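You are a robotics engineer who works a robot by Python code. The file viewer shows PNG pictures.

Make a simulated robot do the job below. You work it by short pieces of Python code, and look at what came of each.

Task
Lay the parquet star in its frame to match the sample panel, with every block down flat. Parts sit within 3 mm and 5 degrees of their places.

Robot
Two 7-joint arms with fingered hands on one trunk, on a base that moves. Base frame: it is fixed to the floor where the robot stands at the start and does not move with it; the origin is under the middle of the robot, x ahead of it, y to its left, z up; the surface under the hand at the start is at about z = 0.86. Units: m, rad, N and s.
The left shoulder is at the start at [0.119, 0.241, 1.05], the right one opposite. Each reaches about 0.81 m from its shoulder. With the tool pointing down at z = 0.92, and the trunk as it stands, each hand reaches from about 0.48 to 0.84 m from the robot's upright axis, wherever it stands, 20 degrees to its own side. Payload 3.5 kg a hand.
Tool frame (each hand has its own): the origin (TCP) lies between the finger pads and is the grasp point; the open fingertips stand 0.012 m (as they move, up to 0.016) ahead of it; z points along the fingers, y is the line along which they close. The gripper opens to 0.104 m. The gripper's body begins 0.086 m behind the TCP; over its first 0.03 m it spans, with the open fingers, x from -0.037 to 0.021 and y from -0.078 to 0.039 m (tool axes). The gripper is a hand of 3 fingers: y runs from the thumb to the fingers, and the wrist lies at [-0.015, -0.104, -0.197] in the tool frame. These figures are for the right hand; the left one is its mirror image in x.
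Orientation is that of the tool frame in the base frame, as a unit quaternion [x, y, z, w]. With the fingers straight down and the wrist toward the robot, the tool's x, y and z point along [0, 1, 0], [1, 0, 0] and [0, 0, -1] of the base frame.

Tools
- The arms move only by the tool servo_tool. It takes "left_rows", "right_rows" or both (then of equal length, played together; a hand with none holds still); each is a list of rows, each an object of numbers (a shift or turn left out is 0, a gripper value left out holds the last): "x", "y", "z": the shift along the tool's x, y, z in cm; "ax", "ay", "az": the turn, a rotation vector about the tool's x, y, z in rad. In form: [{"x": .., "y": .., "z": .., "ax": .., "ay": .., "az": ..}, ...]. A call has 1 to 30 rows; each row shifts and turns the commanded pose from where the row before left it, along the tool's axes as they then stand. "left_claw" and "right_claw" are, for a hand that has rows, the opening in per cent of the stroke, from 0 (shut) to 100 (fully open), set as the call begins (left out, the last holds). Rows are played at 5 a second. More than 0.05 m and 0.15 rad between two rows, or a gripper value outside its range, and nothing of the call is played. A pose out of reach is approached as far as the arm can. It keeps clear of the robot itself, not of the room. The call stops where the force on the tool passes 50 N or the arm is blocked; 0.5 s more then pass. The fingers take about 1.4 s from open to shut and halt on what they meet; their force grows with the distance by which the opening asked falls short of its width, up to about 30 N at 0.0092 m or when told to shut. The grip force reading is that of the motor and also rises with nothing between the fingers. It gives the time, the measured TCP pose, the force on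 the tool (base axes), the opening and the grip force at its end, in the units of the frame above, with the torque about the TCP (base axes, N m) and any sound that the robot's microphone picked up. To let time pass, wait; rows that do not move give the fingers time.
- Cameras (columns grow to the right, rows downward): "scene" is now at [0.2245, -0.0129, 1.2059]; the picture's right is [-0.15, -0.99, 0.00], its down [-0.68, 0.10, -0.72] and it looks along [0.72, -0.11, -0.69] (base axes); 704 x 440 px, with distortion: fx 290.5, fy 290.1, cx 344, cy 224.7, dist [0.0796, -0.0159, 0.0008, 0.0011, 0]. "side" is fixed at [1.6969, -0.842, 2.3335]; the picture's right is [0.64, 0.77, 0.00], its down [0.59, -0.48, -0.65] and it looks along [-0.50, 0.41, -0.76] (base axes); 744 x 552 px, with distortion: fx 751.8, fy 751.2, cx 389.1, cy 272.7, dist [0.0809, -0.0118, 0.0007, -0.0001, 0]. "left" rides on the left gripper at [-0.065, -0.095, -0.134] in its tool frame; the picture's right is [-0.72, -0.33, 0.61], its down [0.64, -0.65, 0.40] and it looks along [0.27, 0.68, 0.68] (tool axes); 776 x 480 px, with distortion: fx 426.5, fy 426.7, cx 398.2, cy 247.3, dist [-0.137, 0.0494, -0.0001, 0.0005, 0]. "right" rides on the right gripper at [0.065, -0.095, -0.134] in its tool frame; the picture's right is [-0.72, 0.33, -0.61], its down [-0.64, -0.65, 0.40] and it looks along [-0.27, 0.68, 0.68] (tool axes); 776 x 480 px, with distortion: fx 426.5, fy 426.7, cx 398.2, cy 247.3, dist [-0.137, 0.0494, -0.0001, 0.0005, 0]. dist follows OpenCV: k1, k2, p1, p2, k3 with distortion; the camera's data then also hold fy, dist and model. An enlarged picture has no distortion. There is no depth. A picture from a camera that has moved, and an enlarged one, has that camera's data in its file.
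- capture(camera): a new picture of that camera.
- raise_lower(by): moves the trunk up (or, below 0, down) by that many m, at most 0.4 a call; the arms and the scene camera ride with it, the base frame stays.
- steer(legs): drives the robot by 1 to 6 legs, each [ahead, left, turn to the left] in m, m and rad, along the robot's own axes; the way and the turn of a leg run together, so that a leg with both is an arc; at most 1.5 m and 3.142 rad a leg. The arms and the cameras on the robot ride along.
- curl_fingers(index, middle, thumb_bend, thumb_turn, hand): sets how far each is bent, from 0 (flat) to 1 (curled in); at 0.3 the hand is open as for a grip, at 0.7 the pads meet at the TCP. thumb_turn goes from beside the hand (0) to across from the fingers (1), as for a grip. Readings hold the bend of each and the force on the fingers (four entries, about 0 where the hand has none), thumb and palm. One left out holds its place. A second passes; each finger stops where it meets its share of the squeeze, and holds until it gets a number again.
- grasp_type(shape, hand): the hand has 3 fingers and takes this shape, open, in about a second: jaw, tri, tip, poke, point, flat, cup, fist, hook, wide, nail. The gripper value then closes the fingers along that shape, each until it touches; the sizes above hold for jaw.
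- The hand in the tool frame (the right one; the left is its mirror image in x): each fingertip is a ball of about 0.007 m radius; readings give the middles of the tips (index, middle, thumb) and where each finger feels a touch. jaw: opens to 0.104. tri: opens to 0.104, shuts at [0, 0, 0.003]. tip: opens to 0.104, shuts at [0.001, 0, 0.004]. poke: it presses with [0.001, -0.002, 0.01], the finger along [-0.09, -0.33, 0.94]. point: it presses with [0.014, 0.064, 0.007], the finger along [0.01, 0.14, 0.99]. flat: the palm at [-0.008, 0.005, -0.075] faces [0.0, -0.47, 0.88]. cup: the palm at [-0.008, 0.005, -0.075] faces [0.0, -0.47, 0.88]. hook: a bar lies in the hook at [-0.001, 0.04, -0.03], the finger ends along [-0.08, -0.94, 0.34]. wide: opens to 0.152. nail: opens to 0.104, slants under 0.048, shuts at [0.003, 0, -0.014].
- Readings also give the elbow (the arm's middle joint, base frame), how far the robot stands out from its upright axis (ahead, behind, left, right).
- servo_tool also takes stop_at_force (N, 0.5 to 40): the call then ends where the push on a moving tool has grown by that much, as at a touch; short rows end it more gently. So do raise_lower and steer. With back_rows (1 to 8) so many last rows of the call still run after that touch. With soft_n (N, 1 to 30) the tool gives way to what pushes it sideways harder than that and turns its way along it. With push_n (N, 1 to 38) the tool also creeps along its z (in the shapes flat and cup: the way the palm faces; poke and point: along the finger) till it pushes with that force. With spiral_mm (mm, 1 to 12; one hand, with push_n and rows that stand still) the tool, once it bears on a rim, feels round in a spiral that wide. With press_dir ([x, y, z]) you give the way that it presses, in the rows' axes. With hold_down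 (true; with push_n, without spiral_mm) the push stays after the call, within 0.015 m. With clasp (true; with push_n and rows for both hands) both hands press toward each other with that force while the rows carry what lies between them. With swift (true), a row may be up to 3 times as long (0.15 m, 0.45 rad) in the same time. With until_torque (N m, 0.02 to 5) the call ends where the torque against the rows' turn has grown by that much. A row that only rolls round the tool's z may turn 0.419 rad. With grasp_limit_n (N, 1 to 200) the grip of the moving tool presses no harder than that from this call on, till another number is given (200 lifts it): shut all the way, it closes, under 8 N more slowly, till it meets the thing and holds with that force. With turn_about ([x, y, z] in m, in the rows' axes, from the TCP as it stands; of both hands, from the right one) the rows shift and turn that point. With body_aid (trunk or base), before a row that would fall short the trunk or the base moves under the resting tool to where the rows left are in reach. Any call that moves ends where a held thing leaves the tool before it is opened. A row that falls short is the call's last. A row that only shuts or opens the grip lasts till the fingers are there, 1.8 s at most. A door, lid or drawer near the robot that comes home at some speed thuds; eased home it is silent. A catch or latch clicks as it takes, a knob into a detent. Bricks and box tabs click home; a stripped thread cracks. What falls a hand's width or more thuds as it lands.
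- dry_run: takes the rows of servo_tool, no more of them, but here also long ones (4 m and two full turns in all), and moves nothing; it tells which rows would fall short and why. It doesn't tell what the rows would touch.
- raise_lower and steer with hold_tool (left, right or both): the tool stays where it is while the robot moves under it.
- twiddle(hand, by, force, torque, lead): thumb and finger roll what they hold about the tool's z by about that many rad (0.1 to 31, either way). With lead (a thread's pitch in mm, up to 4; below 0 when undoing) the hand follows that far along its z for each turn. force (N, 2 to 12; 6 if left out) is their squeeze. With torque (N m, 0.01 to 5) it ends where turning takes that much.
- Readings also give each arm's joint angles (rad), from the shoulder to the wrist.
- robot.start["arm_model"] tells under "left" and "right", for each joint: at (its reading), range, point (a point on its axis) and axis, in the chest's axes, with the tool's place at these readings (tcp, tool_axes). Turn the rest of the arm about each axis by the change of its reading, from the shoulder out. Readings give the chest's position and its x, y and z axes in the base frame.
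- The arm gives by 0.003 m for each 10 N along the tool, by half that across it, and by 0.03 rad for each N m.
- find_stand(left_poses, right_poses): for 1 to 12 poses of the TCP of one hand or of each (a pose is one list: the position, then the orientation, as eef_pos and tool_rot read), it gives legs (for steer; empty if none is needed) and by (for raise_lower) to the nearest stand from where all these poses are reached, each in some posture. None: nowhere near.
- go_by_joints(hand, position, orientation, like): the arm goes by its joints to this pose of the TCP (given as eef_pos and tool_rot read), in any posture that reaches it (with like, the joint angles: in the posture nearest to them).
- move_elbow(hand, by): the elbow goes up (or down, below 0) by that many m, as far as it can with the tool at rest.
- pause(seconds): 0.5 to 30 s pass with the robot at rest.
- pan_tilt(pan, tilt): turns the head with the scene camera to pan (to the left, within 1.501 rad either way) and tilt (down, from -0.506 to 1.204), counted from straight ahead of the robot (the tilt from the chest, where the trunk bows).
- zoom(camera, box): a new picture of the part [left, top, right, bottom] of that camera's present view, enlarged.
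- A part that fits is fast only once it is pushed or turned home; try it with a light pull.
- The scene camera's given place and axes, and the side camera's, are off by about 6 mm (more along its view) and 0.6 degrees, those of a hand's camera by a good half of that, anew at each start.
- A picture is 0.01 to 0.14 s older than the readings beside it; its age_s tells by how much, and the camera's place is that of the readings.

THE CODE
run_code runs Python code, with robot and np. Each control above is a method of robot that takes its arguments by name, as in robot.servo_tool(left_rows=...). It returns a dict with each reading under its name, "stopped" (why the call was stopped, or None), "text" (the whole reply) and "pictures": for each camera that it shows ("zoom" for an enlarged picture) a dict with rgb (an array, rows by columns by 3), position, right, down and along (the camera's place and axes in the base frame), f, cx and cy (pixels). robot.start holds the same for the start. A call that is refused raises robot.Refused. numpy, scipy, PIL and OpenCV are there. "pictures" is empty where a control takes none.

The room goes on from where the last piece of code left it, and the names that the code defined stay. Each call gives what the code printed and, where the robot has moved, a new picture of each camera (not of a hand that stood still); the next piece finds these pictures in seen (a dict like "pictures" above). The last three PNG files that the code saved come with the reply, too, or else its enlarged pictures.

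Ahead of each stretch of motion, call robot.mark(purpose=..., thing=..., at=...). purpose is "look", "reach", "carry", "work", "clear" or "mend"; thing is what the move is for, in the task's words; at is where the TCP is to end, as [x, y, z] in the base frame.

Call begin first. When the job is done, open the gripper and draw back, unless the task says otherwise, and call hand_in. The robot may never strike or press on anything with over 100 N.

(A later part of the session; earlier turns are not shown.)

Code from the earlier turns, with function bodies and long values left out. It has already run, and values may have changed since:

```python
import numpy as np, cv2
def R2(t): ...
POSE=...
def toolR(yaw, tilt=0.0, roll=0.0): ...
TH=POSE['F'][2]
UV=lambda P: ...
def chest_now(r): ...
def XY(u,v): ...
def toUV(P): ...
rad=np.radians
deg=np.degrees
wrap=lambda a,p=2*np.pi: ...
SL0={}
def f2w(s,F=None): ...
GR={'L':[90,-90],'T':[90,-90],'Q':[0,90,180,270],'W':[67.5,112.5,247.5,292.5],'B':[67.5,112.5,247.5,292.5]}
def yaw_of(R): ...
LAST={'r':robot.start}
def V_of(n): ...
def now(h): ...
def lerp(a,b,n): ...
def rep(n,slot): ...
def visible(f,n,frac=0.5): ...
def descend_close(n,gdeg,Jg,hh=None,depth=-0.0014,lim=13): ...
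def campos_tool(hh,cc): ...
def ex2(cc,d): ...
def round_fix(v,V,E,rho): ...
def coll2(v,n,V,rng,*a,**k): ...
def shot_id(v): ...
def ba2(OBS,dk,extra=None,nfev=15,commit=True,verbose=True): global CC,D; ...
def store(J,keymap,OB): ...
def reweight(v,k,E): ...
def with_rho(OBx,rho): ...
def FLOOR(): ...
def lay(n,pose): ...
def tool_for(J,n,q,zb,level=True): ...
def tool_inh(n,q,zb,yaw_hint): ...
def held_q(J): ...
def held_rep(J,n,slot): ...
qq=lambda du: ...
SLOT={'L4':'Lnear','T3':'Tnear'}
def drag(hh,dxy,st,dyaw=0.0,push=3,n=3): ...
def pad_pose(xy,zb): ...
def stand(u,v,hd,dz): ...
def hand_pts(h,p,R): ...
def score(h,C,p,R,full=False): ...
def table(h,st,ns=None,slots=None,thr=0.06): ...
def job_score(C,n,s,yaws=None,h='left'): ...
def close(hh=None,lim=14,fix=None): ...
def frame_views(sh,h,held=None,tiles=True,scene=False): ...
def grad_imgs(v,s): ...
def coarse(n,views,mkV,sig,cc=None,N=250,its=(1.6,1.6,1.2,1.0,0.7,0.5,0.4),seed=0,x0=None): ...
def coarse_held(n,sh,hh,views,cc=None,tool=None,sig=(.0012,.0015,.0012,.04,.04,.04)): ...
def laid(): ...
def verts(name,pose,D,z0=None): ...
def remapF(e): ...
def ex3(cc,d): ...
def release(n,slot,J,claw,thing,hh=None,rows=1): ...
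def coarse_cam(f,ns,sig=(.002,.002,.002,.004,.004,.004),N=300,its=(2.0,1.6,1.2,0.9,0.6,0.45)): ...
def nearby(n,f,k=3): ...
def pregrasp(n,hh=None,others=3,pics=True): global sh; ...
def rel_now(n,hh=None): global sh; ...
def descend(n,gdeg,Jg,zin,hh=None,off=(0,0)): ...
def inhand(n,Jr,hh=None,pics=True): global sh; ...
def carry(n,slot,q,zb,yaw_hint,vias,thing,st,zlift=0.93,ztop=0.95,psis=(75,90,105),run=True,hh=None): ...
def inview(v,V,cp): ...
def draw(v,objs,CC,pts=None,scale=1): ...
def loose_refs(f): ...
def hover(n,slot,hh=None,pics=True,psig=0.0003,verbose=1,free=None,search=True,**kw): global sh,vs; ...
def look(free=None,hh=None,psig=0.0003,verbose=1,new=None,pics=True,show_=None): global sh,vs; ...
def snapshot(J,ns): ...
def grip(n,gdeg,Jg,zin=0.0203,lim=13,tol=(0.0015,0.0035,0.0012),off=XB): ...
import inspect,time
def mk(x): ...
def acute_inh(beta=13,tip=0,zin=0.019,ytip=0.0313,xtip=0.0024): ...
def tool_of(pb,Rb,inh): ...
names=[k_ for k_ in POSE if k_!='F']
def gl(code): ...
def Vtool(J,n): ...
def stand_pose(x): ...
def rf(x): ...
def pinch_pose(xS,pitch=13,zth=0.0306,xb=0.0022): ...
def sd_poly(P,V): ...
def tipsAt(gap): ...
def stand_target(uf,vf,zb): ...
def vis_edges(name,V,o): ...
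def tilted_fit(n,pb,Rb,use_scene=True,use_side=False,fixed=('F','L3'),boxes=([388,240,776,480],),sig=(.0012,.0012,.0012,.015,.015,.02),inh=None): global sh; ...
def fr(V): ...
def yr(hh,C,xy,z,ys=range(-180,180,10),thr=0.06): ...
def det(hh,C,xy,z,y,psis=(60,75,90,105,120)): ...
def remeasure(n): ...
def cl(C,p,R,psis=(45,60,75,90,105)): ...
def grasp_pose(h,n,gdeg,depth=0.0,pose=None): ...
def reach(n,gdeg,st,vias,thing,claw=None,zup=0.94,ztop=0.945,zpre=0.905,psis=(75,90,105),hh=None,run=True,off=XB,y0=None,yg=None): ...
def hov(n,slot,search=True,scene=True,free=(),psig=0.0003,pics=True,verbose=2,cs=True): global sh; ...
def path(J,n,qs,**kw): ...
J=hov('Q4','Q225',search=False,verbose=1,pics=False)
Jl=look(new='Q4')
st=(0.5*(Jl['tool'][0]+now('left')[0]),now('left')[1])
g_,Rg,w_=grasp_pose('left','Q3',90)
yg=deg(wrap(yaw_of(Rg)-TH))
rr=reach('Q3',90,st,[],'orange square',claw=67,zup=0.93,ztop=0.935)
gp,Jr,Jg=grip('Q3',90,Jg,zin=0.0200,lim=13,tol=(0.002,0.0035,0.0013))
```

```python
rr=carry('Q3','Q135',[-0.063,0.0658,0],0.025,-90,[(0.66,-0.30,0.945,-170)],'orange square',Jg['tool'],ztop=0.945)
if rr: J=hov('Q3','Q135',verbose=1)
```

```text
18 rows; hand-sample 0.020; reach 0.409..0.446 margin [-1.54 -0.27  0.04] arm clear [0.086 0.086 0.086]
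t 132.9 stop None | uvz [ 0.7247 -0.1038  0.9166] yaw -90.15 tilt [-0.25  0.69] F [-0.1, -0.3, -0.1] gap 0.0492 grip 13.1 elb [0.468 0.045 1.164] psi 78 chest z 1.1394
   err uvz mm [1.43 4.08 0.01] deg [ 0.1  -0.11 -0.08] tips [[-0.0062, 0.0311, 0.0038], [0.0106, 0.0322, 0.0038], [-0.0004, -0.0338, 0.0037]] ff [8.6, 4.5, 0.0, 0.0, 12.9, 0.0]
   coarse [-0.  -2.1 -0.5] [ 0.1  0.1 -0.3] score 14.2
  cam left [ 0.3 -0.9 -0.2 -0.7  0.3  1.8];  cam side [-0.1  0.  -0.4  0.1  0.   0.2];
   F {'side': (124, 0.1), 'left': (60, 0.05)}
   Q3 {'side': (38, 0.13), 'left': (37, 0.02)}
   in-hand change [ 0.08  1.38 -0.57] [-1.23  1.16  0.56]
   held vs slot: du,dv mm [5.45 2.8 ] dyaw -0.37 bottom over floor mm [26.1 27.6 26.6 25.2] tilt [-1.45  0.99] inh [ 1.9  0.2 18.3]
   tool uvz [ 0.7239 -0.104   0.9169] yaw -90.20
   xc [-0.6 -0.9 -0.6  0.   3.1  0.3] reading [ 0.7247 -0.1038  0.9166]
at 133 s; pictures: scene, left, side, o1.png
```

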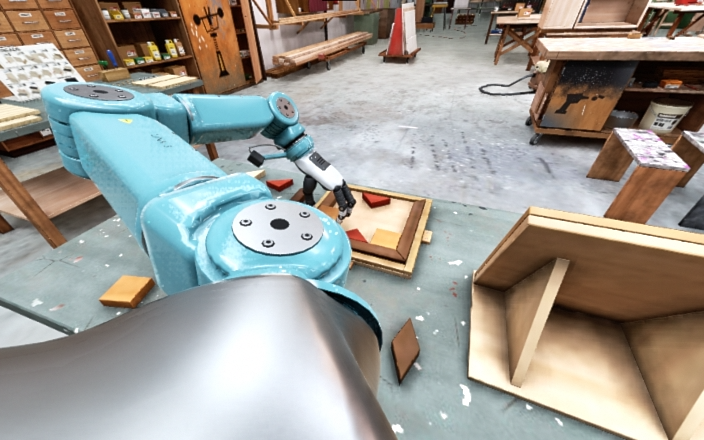

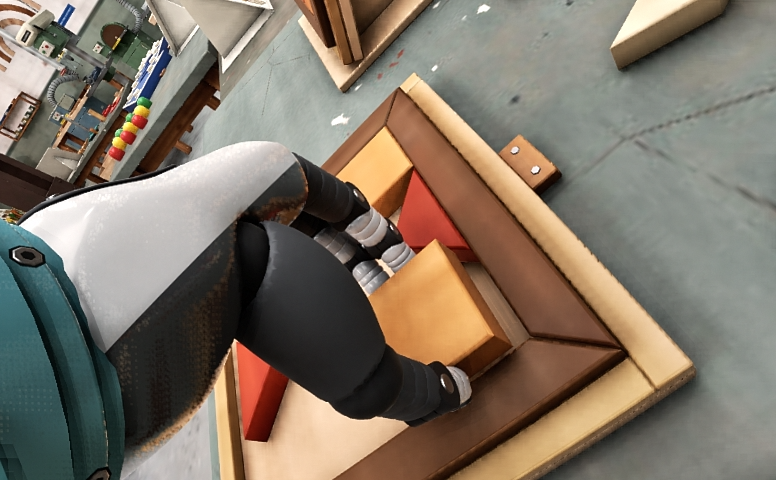

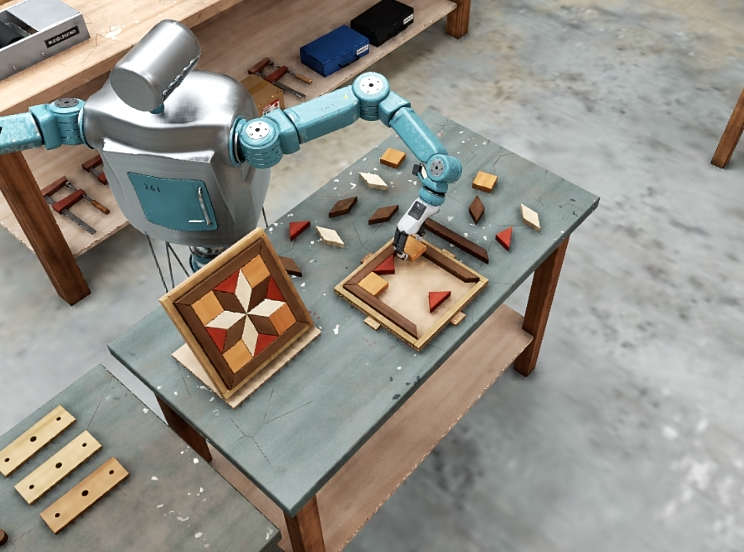

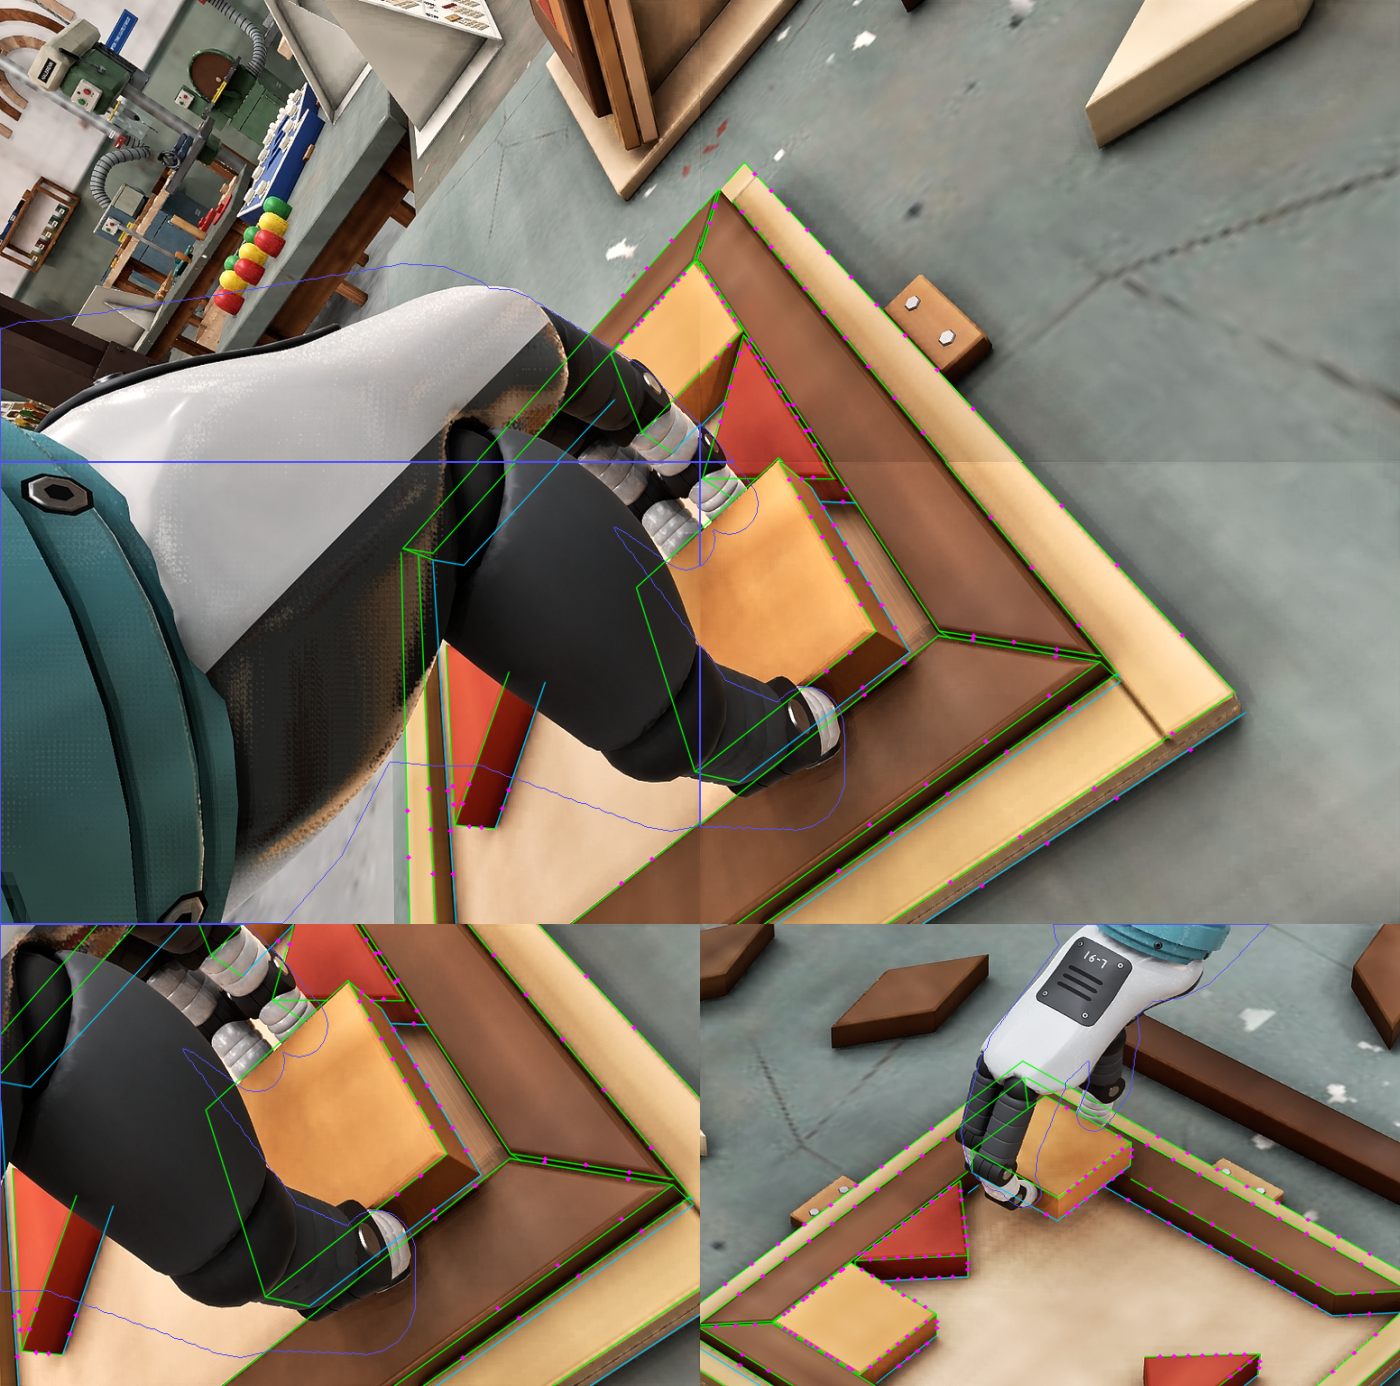

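```python
ZREL=0.9057
def zrel(J,n,z=None): return (z or ZREL)-tool_for(J,n,[0,0,held_q(J)[2]],0.0)[0][2]
zb=zrel(J,'Q3'); print(zb)
rr=path(J,'Q3',[(-0.0625,0.0665,0,0.0245),(-0.0628,0.0657,0,0.0205),(-0.0632,0.066,0,zb+0.0008),(-0.0648,0.0680,0,zb),(-0.0672,0.0688,0,zb),(-0.0688,0.0689,0,zb)],stop_at_force=4)
J=hov('Q3','Q135',search=False,verbose=1)
```

```text
0.015088469484148104
t 134.4 stop None | uvz [ 0.7179 -0.1076  0.9068] yaw -89.62 tilt [ 0.77 -0.56] F [0.6, 0.8, -0.6] gap 0.0492 grip 12.9 elb [0.468 0.042 1.166] psi 75 chest z 1.1394
   err uvz mm [ 0.09 -1.73  1.11] deg [-0.01 -0.13  0.2 ] tips [[-0.0062, 0.0311, 0.0038], [0.0106, 0.0322, 0.0038], [-0.0004, -0.0338, 0.0037]] ff [8.4, 4.4, 0.0, 0.0, 13.1, 0.0]
  cam left [-0.8  1.2  0.9  1.1  2.5  2.3];  cam side [-0.1  0.  -0.3  0.   0.   0.2];
   F {'side': (128, 0.1), 'left': (49, 0.13)}
   Q3 {'side': (39, 0.16), 'left': (19, 0.07)}
   in-hand change [-0.05  0.35  0.15] [-0.57 -0.09  0.05]
   held vs slot: du,dv mm [ 0.06 -0.82] dyaw -0.02 bottom over floor mm [15.5 15.6 15.1 15. ] tilt [-0.02  0.52] inh [ 1.9  0.6 18.4]
   tool uvz [ 0.719  -0.1077  0.9061] yaw -89.80
   xc [-0.7  2.1  0.9  5.8  2.3  1. ] reading [ 0.7179 -0.1076  0.9068]
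at 134 s; pictures: scene, left, side, o1.png
```

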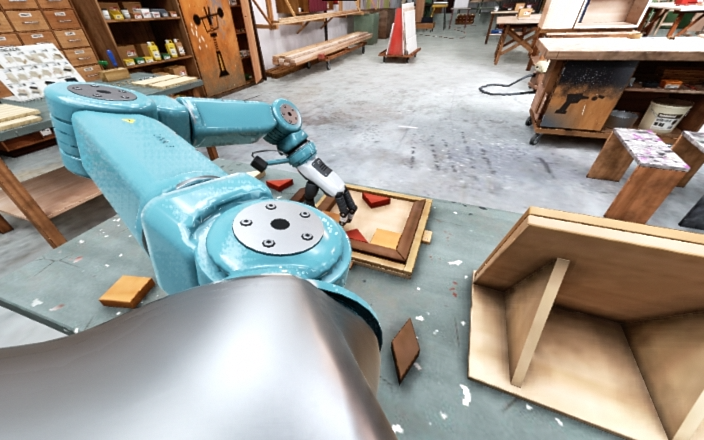

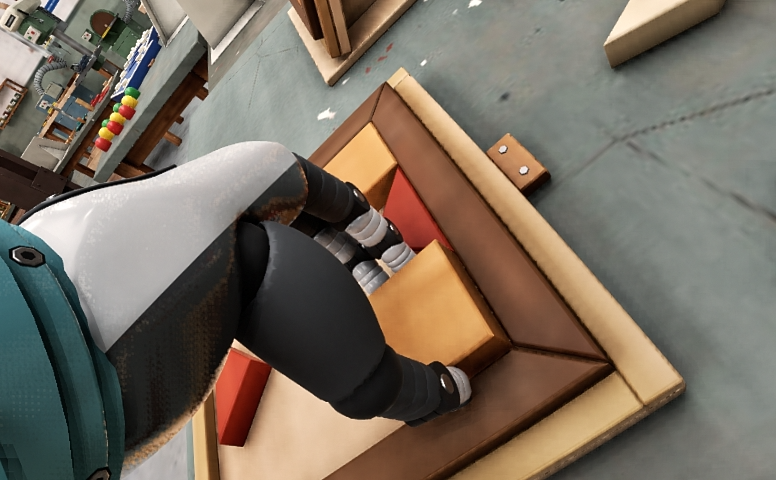

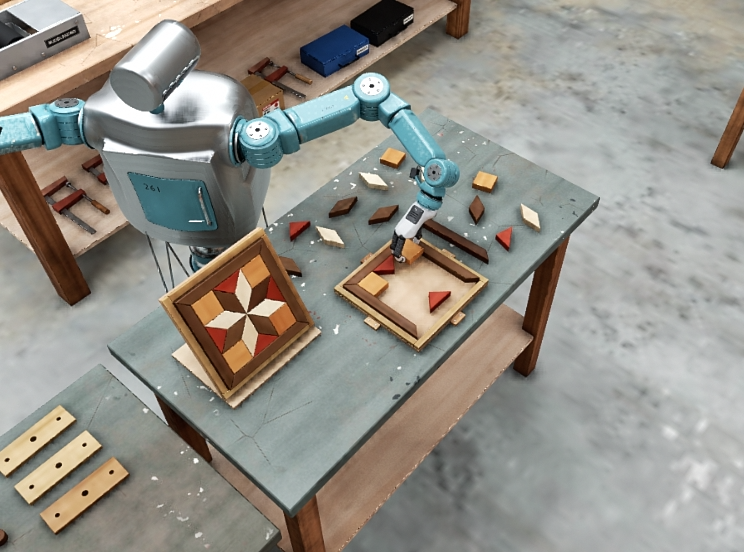

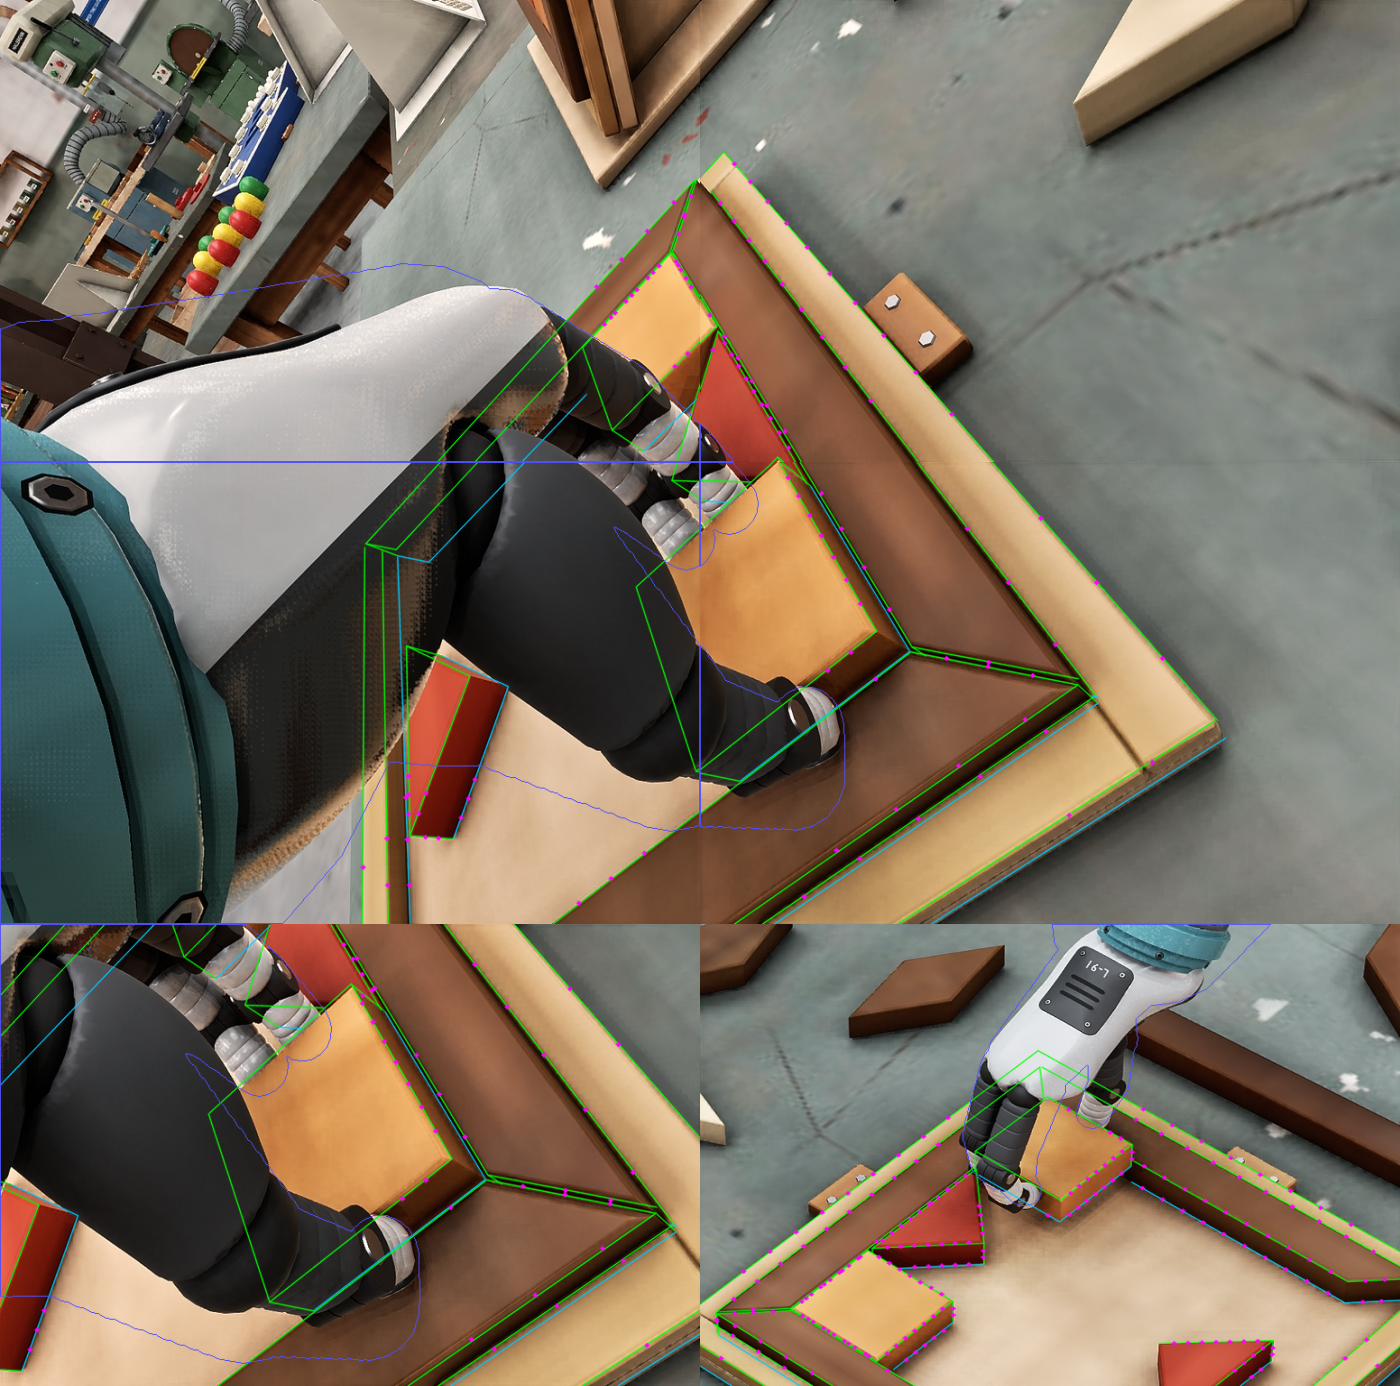

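```python
rr=path(J,'Q3',[(-0.0683,0.0686,0,0.0147),(-0.0688,0.0689,0,0.0145)],stop_at_force=3)
J=hov('Q3','Q135',search=False,verbose=0,pics=False)
e=held_q(J)-SL0['Q135']
if e[0]<-0.0003 and e[1]>0.0003:
    rr=release('Q3','Q135',J,64,'orange square'); Jl=look(new='Q3')
```

```text
t 135.1 stop None | uvz [ 0.7162 -0.1082  0.9057] yaw -89.65 tilt [ 1.28 -0.7 ] F [1.8, -0.8, 0.3] gap 0.0492 grip 12.6 elb [0.467 0.041 1.165] psi 76 chest z 1.1394
   err uvz mm [-1.63 -2.51  0.45] deg [-0.1   0.08  0.13] tips [[-0.0062, 0.0311, 0.0038], [0.0106, 0.0322, 0.0038], [-0.0004, -0.0338, 0.0037]] ff [8.6, 5.1, 0.1, 0.1, 12.6, 0.1]
   held vs slot: du,dv mm [-1.28  0.69] dyaw 0.05 bottom over floor mm [13.8 14.1 13.9 13.6] tilt [-0.22  0.21] inh [ 2.   0.2 18. ]
   tool uvz [ 0.7175 -0.1066  0.9042] yaw -89.70
   xc [ 0.4  2.9 -0.4  3.1 -0.9 -1.2] reading [ 0.7162 -0.1082  0.9057]
  released t 136.2 None gap 0.0654 F [-0.2, -0.1, 0.2] ff [0.1, 0.0, 0.0, 0.0, 0.1, 0.0]
  cam left [-0.6  1.2  0.6 -0.6  0.4  0.8];  cam side [-0.1  0.  -0.  -0.   0.  -0. ];
   F {'side': (101, 0.1), 'left': (57, 0.05)}
L4 Lnear du,dv [-0.12 -0.06] dyaw -0.18
T3 Tnear du,dv [-0.14  1.18] dyaw 0.18
L2 Lleft du,dv [-0.74  0.05] dyaw 0.20
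L3 Lright du,dv [ 0.01 -0.14] dyaw 0.09
T4 Tfar du,dv [-3.58  1.65] dyaw -1.80
Q4 Q225 du,dv [-0.45 -0.07] dyaw 0.12
Q3 Q135 du,dv [-0.62  0.34] dyaw -0.02
at 136 s; pictures: scene, left, side, o1.png
```

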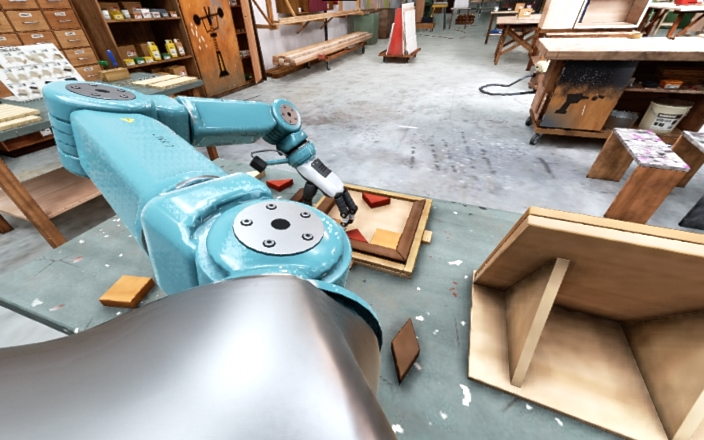

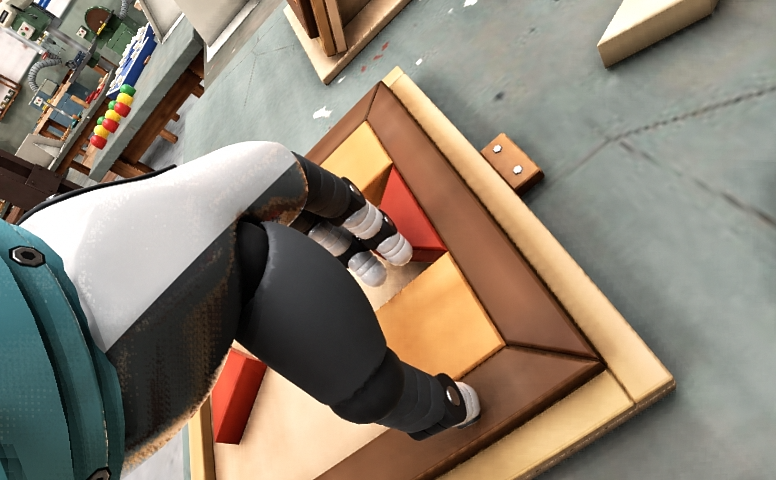

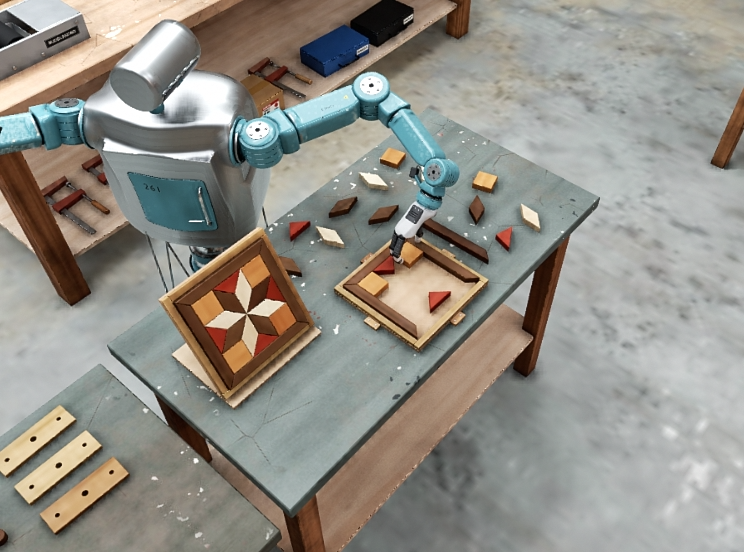

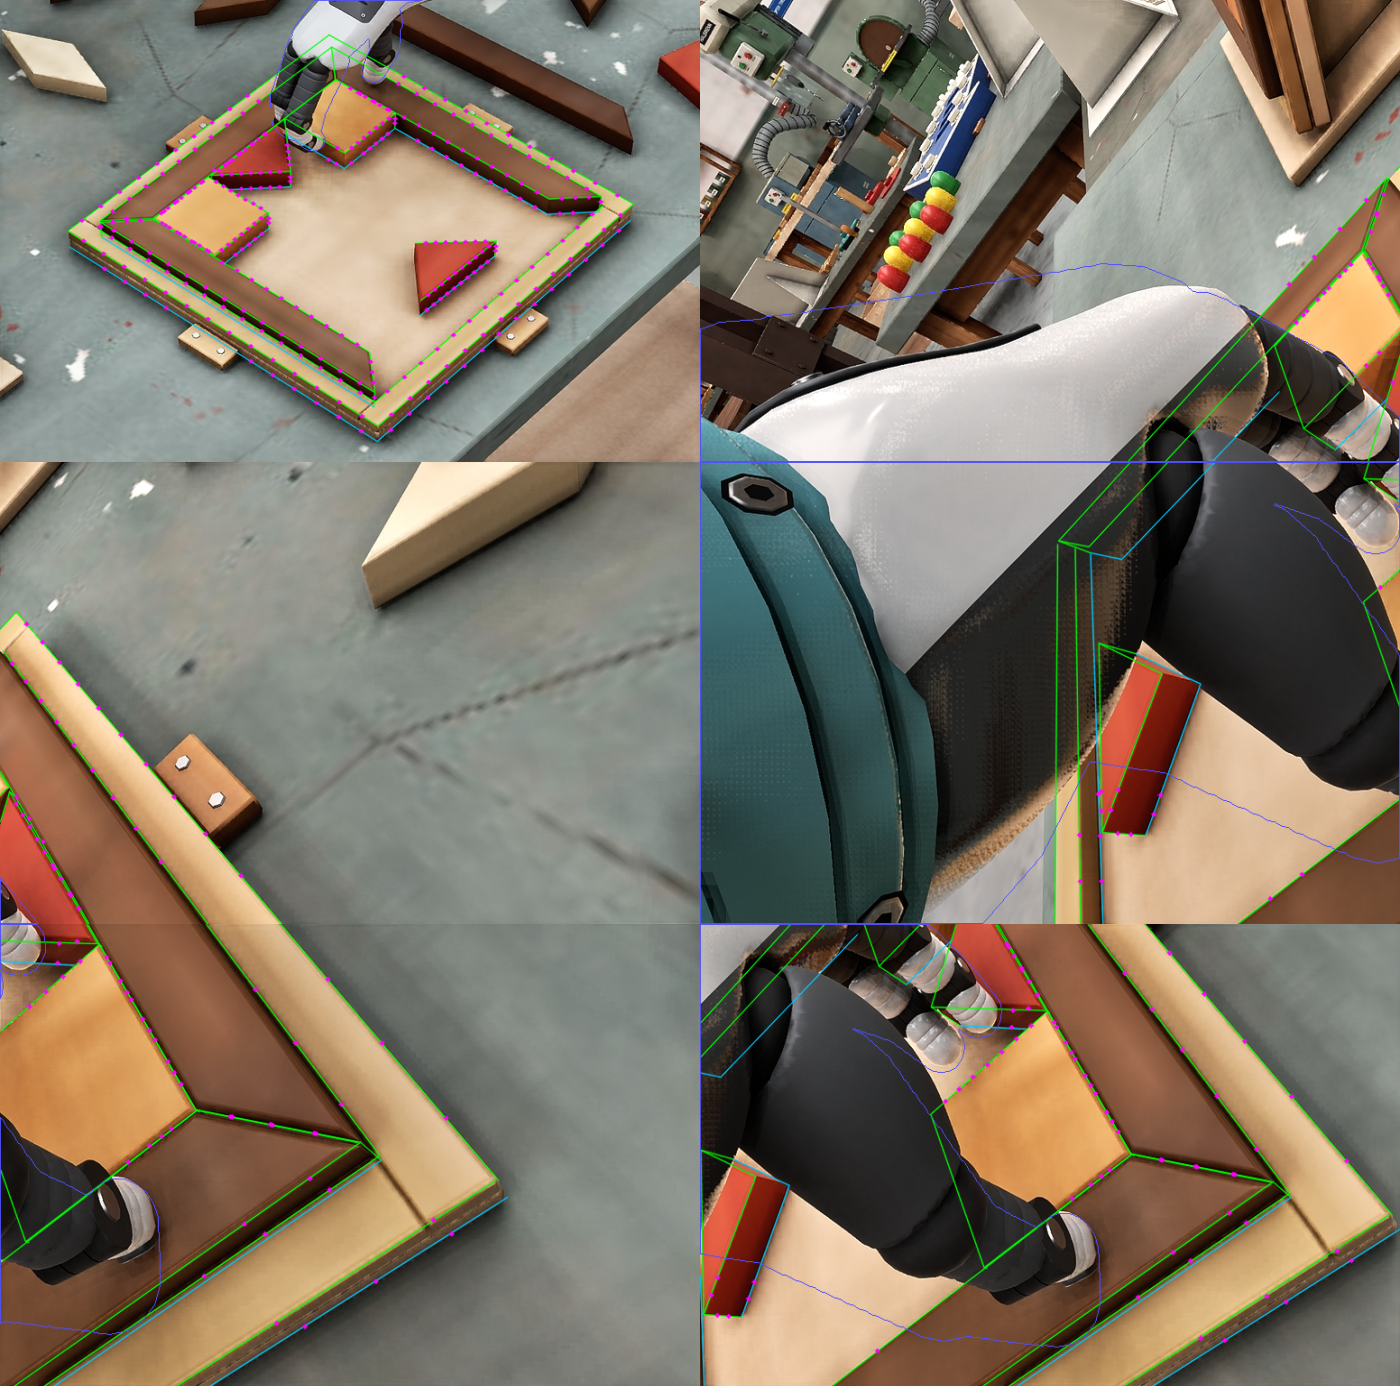

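```python
def sc(C,xy,z,y): return score('left',C,np.r_[xy,z],toolR(TH+rad(y)))
def best_pick(C,n,ylim=(-200,125)):
    out=[]
    for g_ in GR[n[0]]:
        y=deg(wrap(POSE[n][2]+rad(g_)-TH)); out.append((round(float(sc(C,POSE[n][:2],0.882,y)),2),round(y),g_))
    return sorted(out,reverse=True)
def allsc(C):
    d={'L1':sc(C,POSE['L1'][:2],0.882,-88),'Lfar':sc(C,f2w(SL0['Lfar'])[:2],0.9,0),'T2':sc(C,POSE['T2'][:2],0.882,182.6),'Tleft':sc(C,f2w(SL0['Tleft'])[:2],0.905,-90),
       'T1':max(sc(C,POSE['T1'][:2],0.882,6.5),sc(C,POSE['T1'][:2],0.882,51.5)),'Tright':sc(C,f2w(SL0['Tright'])[:2],0.905,-67.5)}
    for n_ in ['Q1','Q2','W1','W2','W3','W4','B1','B2','B3','B4']: d[n_]=best_pick(C,n_)[0][0]
    return d
res_=[]
t0=time.time()
for v in (-0.26,-0.22,-0.18,-0.14,-0.10,-0.06):
    for hd in (-58.4,-50,-42,-34):
        for dz in (0.12,0.16,0.2):
            d=allsc(stand(0.115,v,hd,dz)); k_=min(d,key=d.get); res_.append((round(float(d[k_]),3),k_,v,hd,dz,round(float(np.mean(np.minimum(list(d.values()),0.3))),3)))
res_.sort(reverse=True)
for r_ in res_[:14]: print(r_)
print(time.time()-t0)
```

```text
(0.26, 'W3', -0.18, -42, 0.2, 0.294)
(0.24, 'W3', -0.14, -50, 0.2, 0.291)
(0.23, 'W3', -0.14, -42, 0.2, 0.296)
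(0.22, 'W3', -0.18, -34, 0.16, 0.293)
(0.21, 'W1', -0.18, -34, 0.2, 0.291)
(0.21, 'Q1', -0.22, -34, 0.16, 0.284)
(0.19, 'W1', -0.22, -42, 0.2, 0.283)
(0.18, 'W3', -0.18, -42, 0.16, 0.274)
(0.18, 'W3', -0.18, -50, 0.2, 0.279)
(0.17, 'W3', -0.1, -42, 0.2, 0.287)
(0.17, 'Q1', -0.22, -50, 0.2, 0.272)
(0.16, 'W3', -0.1, -50, 0.2, 0.286)
(0.16, 'W3', -0.14, -50, 0.16, 0.269)
(0.16, 'Q1', -0.14, -58.4, 0.2, 0.266)
3.4814980030059814
at 136 s; pictures: none, as the robot has not moved
```

```python
C=stand(0.115,-0.18,-42,0.2); print({k_:round(float(v_),2) for k_,v_ in allsc(C).items()})
for s_ in SL0:
    if s_ not in SLOT.values(): print(s_,yr('left',C,f2w(SL0[s_])[:2],0.905,thr=0.12))
for n_ in ['Q1','Q2','W1','W2','W3','W4','B1','B2','B3','B4']: print(n_,best_pick(C,n_))
r0=LAST['r']; pe=np.array(r0['left_eef_pos'])
robot.mark(purpose='clear',thing='orange square',at=[float(pe[0]),float(pe[1]),float(pe[2]+0.116)])
rr=robot.raise_lower(by=0.116); LAST['r']=rr; print(rr['time'],rr['stopped'],rr['chest position'],toUV(np.array(rr['left_eef_pos'])),rr['left_contact_force'],rr['robot x, y, heading'],toUV(np.array(rr['right_eef_pos'])))
```

```text
{'L1': 0.47, 'Lfar': 0.47, 'T2': 0.46, 'Tleft': 0.51, 'T1': 0.59, 'Tright': 0.71, 'Q1': 0.27, 'Q2': 0.46, 'W1': 0.31, 'W2': 0.27, 'W3': 0.26, 'W4': 0.41, 'B1': 0.6, 'B2': 0.61, 'B3': 0.33, 'B4': 0.52}
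Lfar [(-50, 40)]
Q45 [(-80, 80)]
W67 [(-100, 100)]
B22 [(-90, 80)]
Tleft [(-120, 120)]
W157 [(-160, 90)]
B112 [(-130, 110)]
W247 [(-120, 90)]
B202 [(-150, 100)]
Tright [(-110, 70)]
Q315 [(-70, 50)]
W337 [(-90, 70)]
B292 [(-100, 70)]
Q1 [(0.27, -76, 180), (0.01, -166, 90), (-0.0, 104, 0), (0.0, 14, 270)]
Q2 [(0.46, 17, 270), (0.3, 107, 0), (0.12, -73, 180), (-1.0, -163, 90)]
W1 [(0.31, 42, 67.5), (-1.0, 87, 112.5), (-1.0, -93, 292.5), (-1.0, -138, 247.5)]
W2 [(0.27, -94, 112.5), (0.18, -139, 67.5), (0.17, 41, 247.5), (0.11, 86, 292.5)]
W3 [(0.26, -106, 247.5), (0.15, -61, 292.5), (0.08, 119, 112.5), (-0.11, 74, 67.5)]
W4 [(0.41, 114, 112.5), (0.33, -111, 247.5), (0.17, 69, 67.5), (0.08, -66, 292.5)]
B1 [(0.6, 14, 247.5), (0.46, 59, 292.5), (-1.0, -121, 112.5), (-1.0, -166, 67.5)]
B2 [(0.61, -170, 112.5), (0.38, 145, 67.5), (0.11, -35, 247.5), (-0.01, 10, 292.5)]
B3 [(0.33, 151, 67.5), (0.32, -164, 112.5), (-0.15, 16, 292.5), (-0.17, -29, 247.5)]
B4 [(0.52, -109, 247.5), (0.3, -64, 292.5), (-0.01, 71, 67.5), (-0.52, 116, 112.5)]
138.2 None [0.177, -0.2943, 1.2514] [[ 0.7175 -0.1061  1.0199]] [-0.7, -0.8, 0.5] [0.1593, -0.2696, -0.854] [[ 0.1602 -0.8476  1.3285]]
at 138 s; pictures: scene, right, left, side
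```

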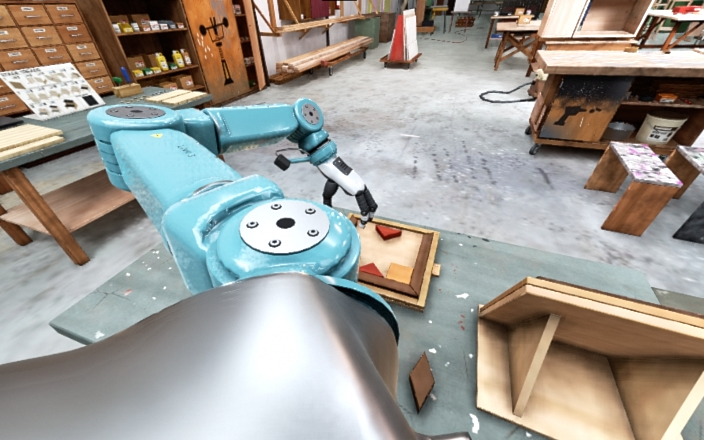

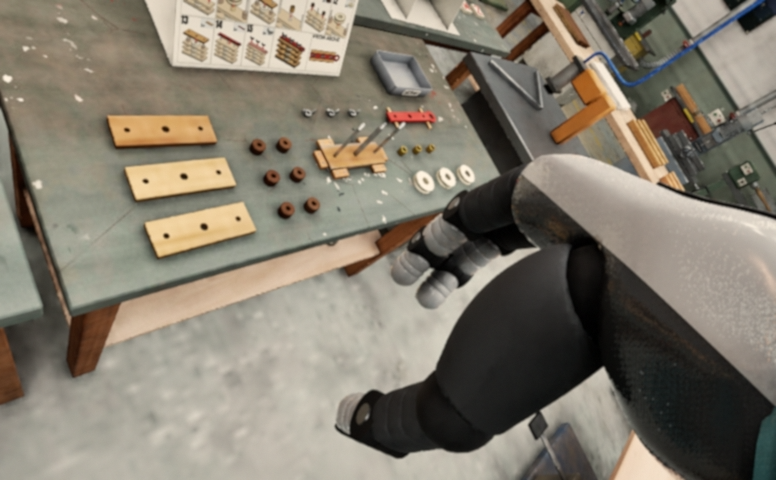

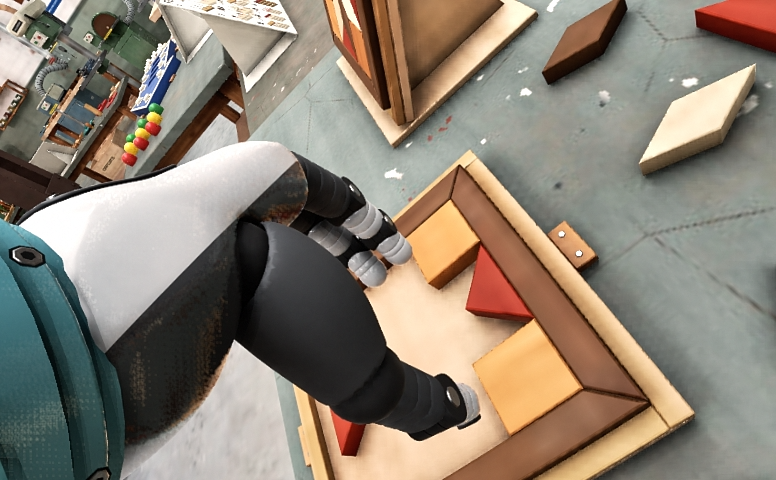

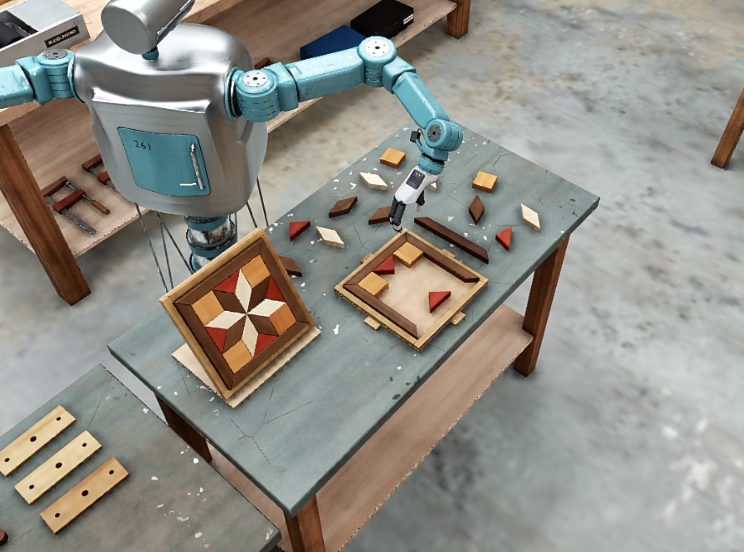

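```python
x_,y_,hd_=rr['robot x, y, heading']; dxy=XY(0.114,-0.18)-np.array([x_,y_]); loc=dxy@R2(hd_); turn=TH+rad(-42)-hd_; print(loc,turn)
gL,_,_=grasp_pose('left','L1',-90)
robot.mark(purpose='reach',thing='brown strip',at=[float(gL[0]),float(gL[1]),0.88])
rr=robot.steer(legs=[[float(loc[0]),float(loc[1]),0.0],[0.0,0.0,float(turn)]]); LAST['r']=rr
print(rr['time'],rr['stopped'],UV(np.array(rr['robot x, y, heading'][:2])),deg(rr['robot x, y, heading'][2]-TH),toUV(np.array(rr['left_eef_pos'])),toUV(np.array(rr['right_eef_pos'])))
rr=robot.pan_tilt(pan=0.92,tilt=0.76); LAST['r']=rr; print(rr['time'],rr['head pan, tilt'])
```

```text
[-0.0949  0.0598] 0.2861151959022671
140.4 None [[ 0.112  -0.1824]] -41.77741712096478 [[0.6413 0.1686 1.0217]] [[ 0.3165 -0.6996  1.3297]]
141.7 [0.922, 0.757]
at 142 s; pictures: scene, right, left, side
```

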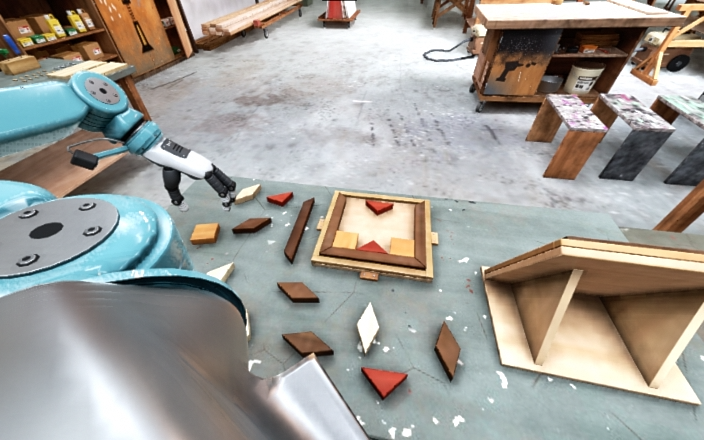

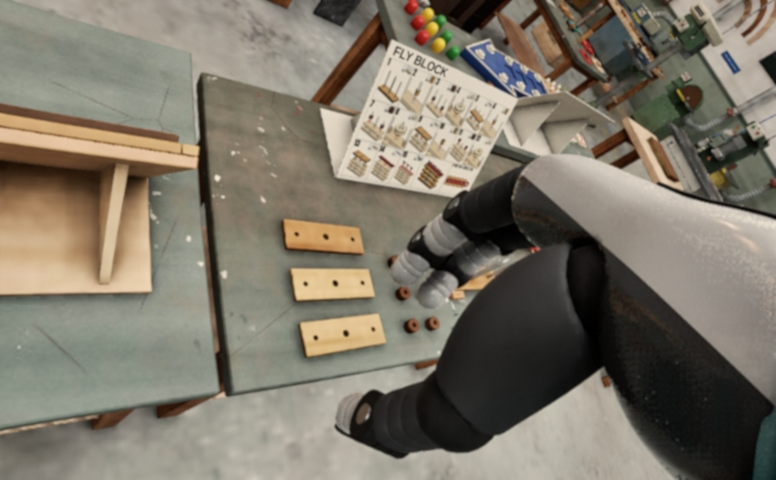

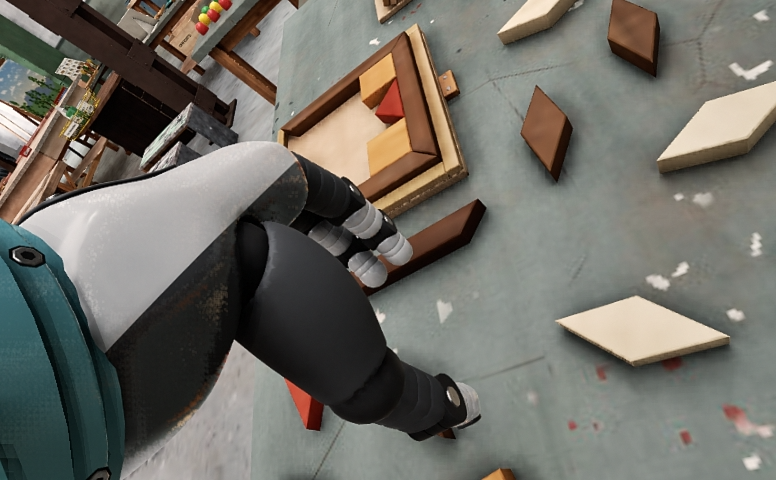

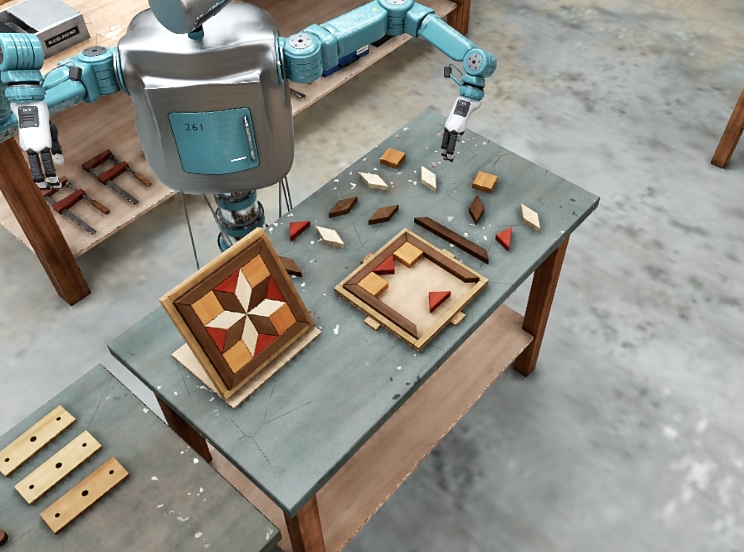

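```python
todo=[n_ for n_ in names if n_ not in SLOT]
ims=[]
for n_ in todo:
    v_,r_,p0=remeasure(n_)
print(deg(wrap(POSE['L1'][2]-TH)),toUV(V_of('L1'))[:4])
st=now('left')
rr=reach('L1',-90,st,[],'brown strip',claw=40,zup=0.0,ztop=0.95)
if rr: Jg=pregrasp('L1')
```

```text
W1 moved mm [ 0.02 -0.09] deg -0.19  pts [39] med mm [0.13]
T1 moved mm [0.02 0.08] deg 0.07  pts [31] med mm [0.04]
B1 moved mm [0.02 0.06] deg 0.01  pts [40] med mm [0.04]
Q2 moved mm [-0.07  0.13] deg 0.06  pts [40] med mm [0.13]
L1 moved mm [-0.04  0.07] deg 0.03  pts [54] med mm [0.04]
B2 moved mm [ 0.1  -0.11] deg 0.04  pts [39] med mm [0.05]
B3 moved mm [ 0.01 -0.04] deg -0.06  pts [38] med mm [0.04]
W4 moved mm [0.2  0.01] deg 0.02  pts [39] med mm [0.12]
T2 moved mm [ 0.09 -0.01] deg 0.04  pts [34] med mm [0.03]
B4 moved mm [0.08 0.18] deg 0.08  pts [20] med mm [0.04]
W2 moved mm [ 0.17 -0.24] deg -0.11  pts [26] med mm [0.08]
W3 moved mm [-0.   -0.14] deg -0.04  pts [40] med mm [0.19]
Q1 moved mm [0.05 0.08] deg -0.06  pts [38] med mm [0.17]
2.1438378796481463 [[0.8854 0.0169 0.8785]
 [0.8591 0.0413 0.8785]
 [0.6686 0.0341 0.8785]
 [0.6442 0.0079 0.8785]]
10 rows; hand-sample 0.393; reach 0.443..0.513 margin [-0.54 -0.24  0.04] arm clear [0.252 0.217 0.183]
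   grip yaw -87.9
t 144.0 stop None | uvz [0.7638 0.0218 0.9049] yaw -87.81 tilt [0.16 0.01] F [-0.3, 0.3, -0.3] gap 0.0418 grip 0.0 elb [0.535 0.169 1.235] psi 61 chest z 1.2519
   err uvz mm [ 1.12 -2.2  -0.06] deg [0.16 0.02 0.05] tips [[-0.006, 0.0284, 0.0045], [0.011, 0.0273, 0.0036], [-0.0001, -0.0291, 0.0028]] ff [0.0, 0.0, 0.0, 0.1, 0.1, 0.1]
  cam left [ 0.8  0.  -0.7 -5.2 -1.3 -1.4];
   L2 {'left': (37, 0.24)}
   Q3 {'left': (92, 0.14)}
   T3 {'left': (63, 0.11)}
   L1 {'left': (61, 0.09)}
   L1 coarse [-0.1  1.1 -0.4 -0.4  3.4 -0.1] moved [-0.25  0.23] 0.16 tool [0.7637 0.0232 0.9047] cam [0.7638 0.0218 0.9049] eef [0.7658 0.023  0.9054]
at 144 s; pictures: scene, left, side, o1.png
```

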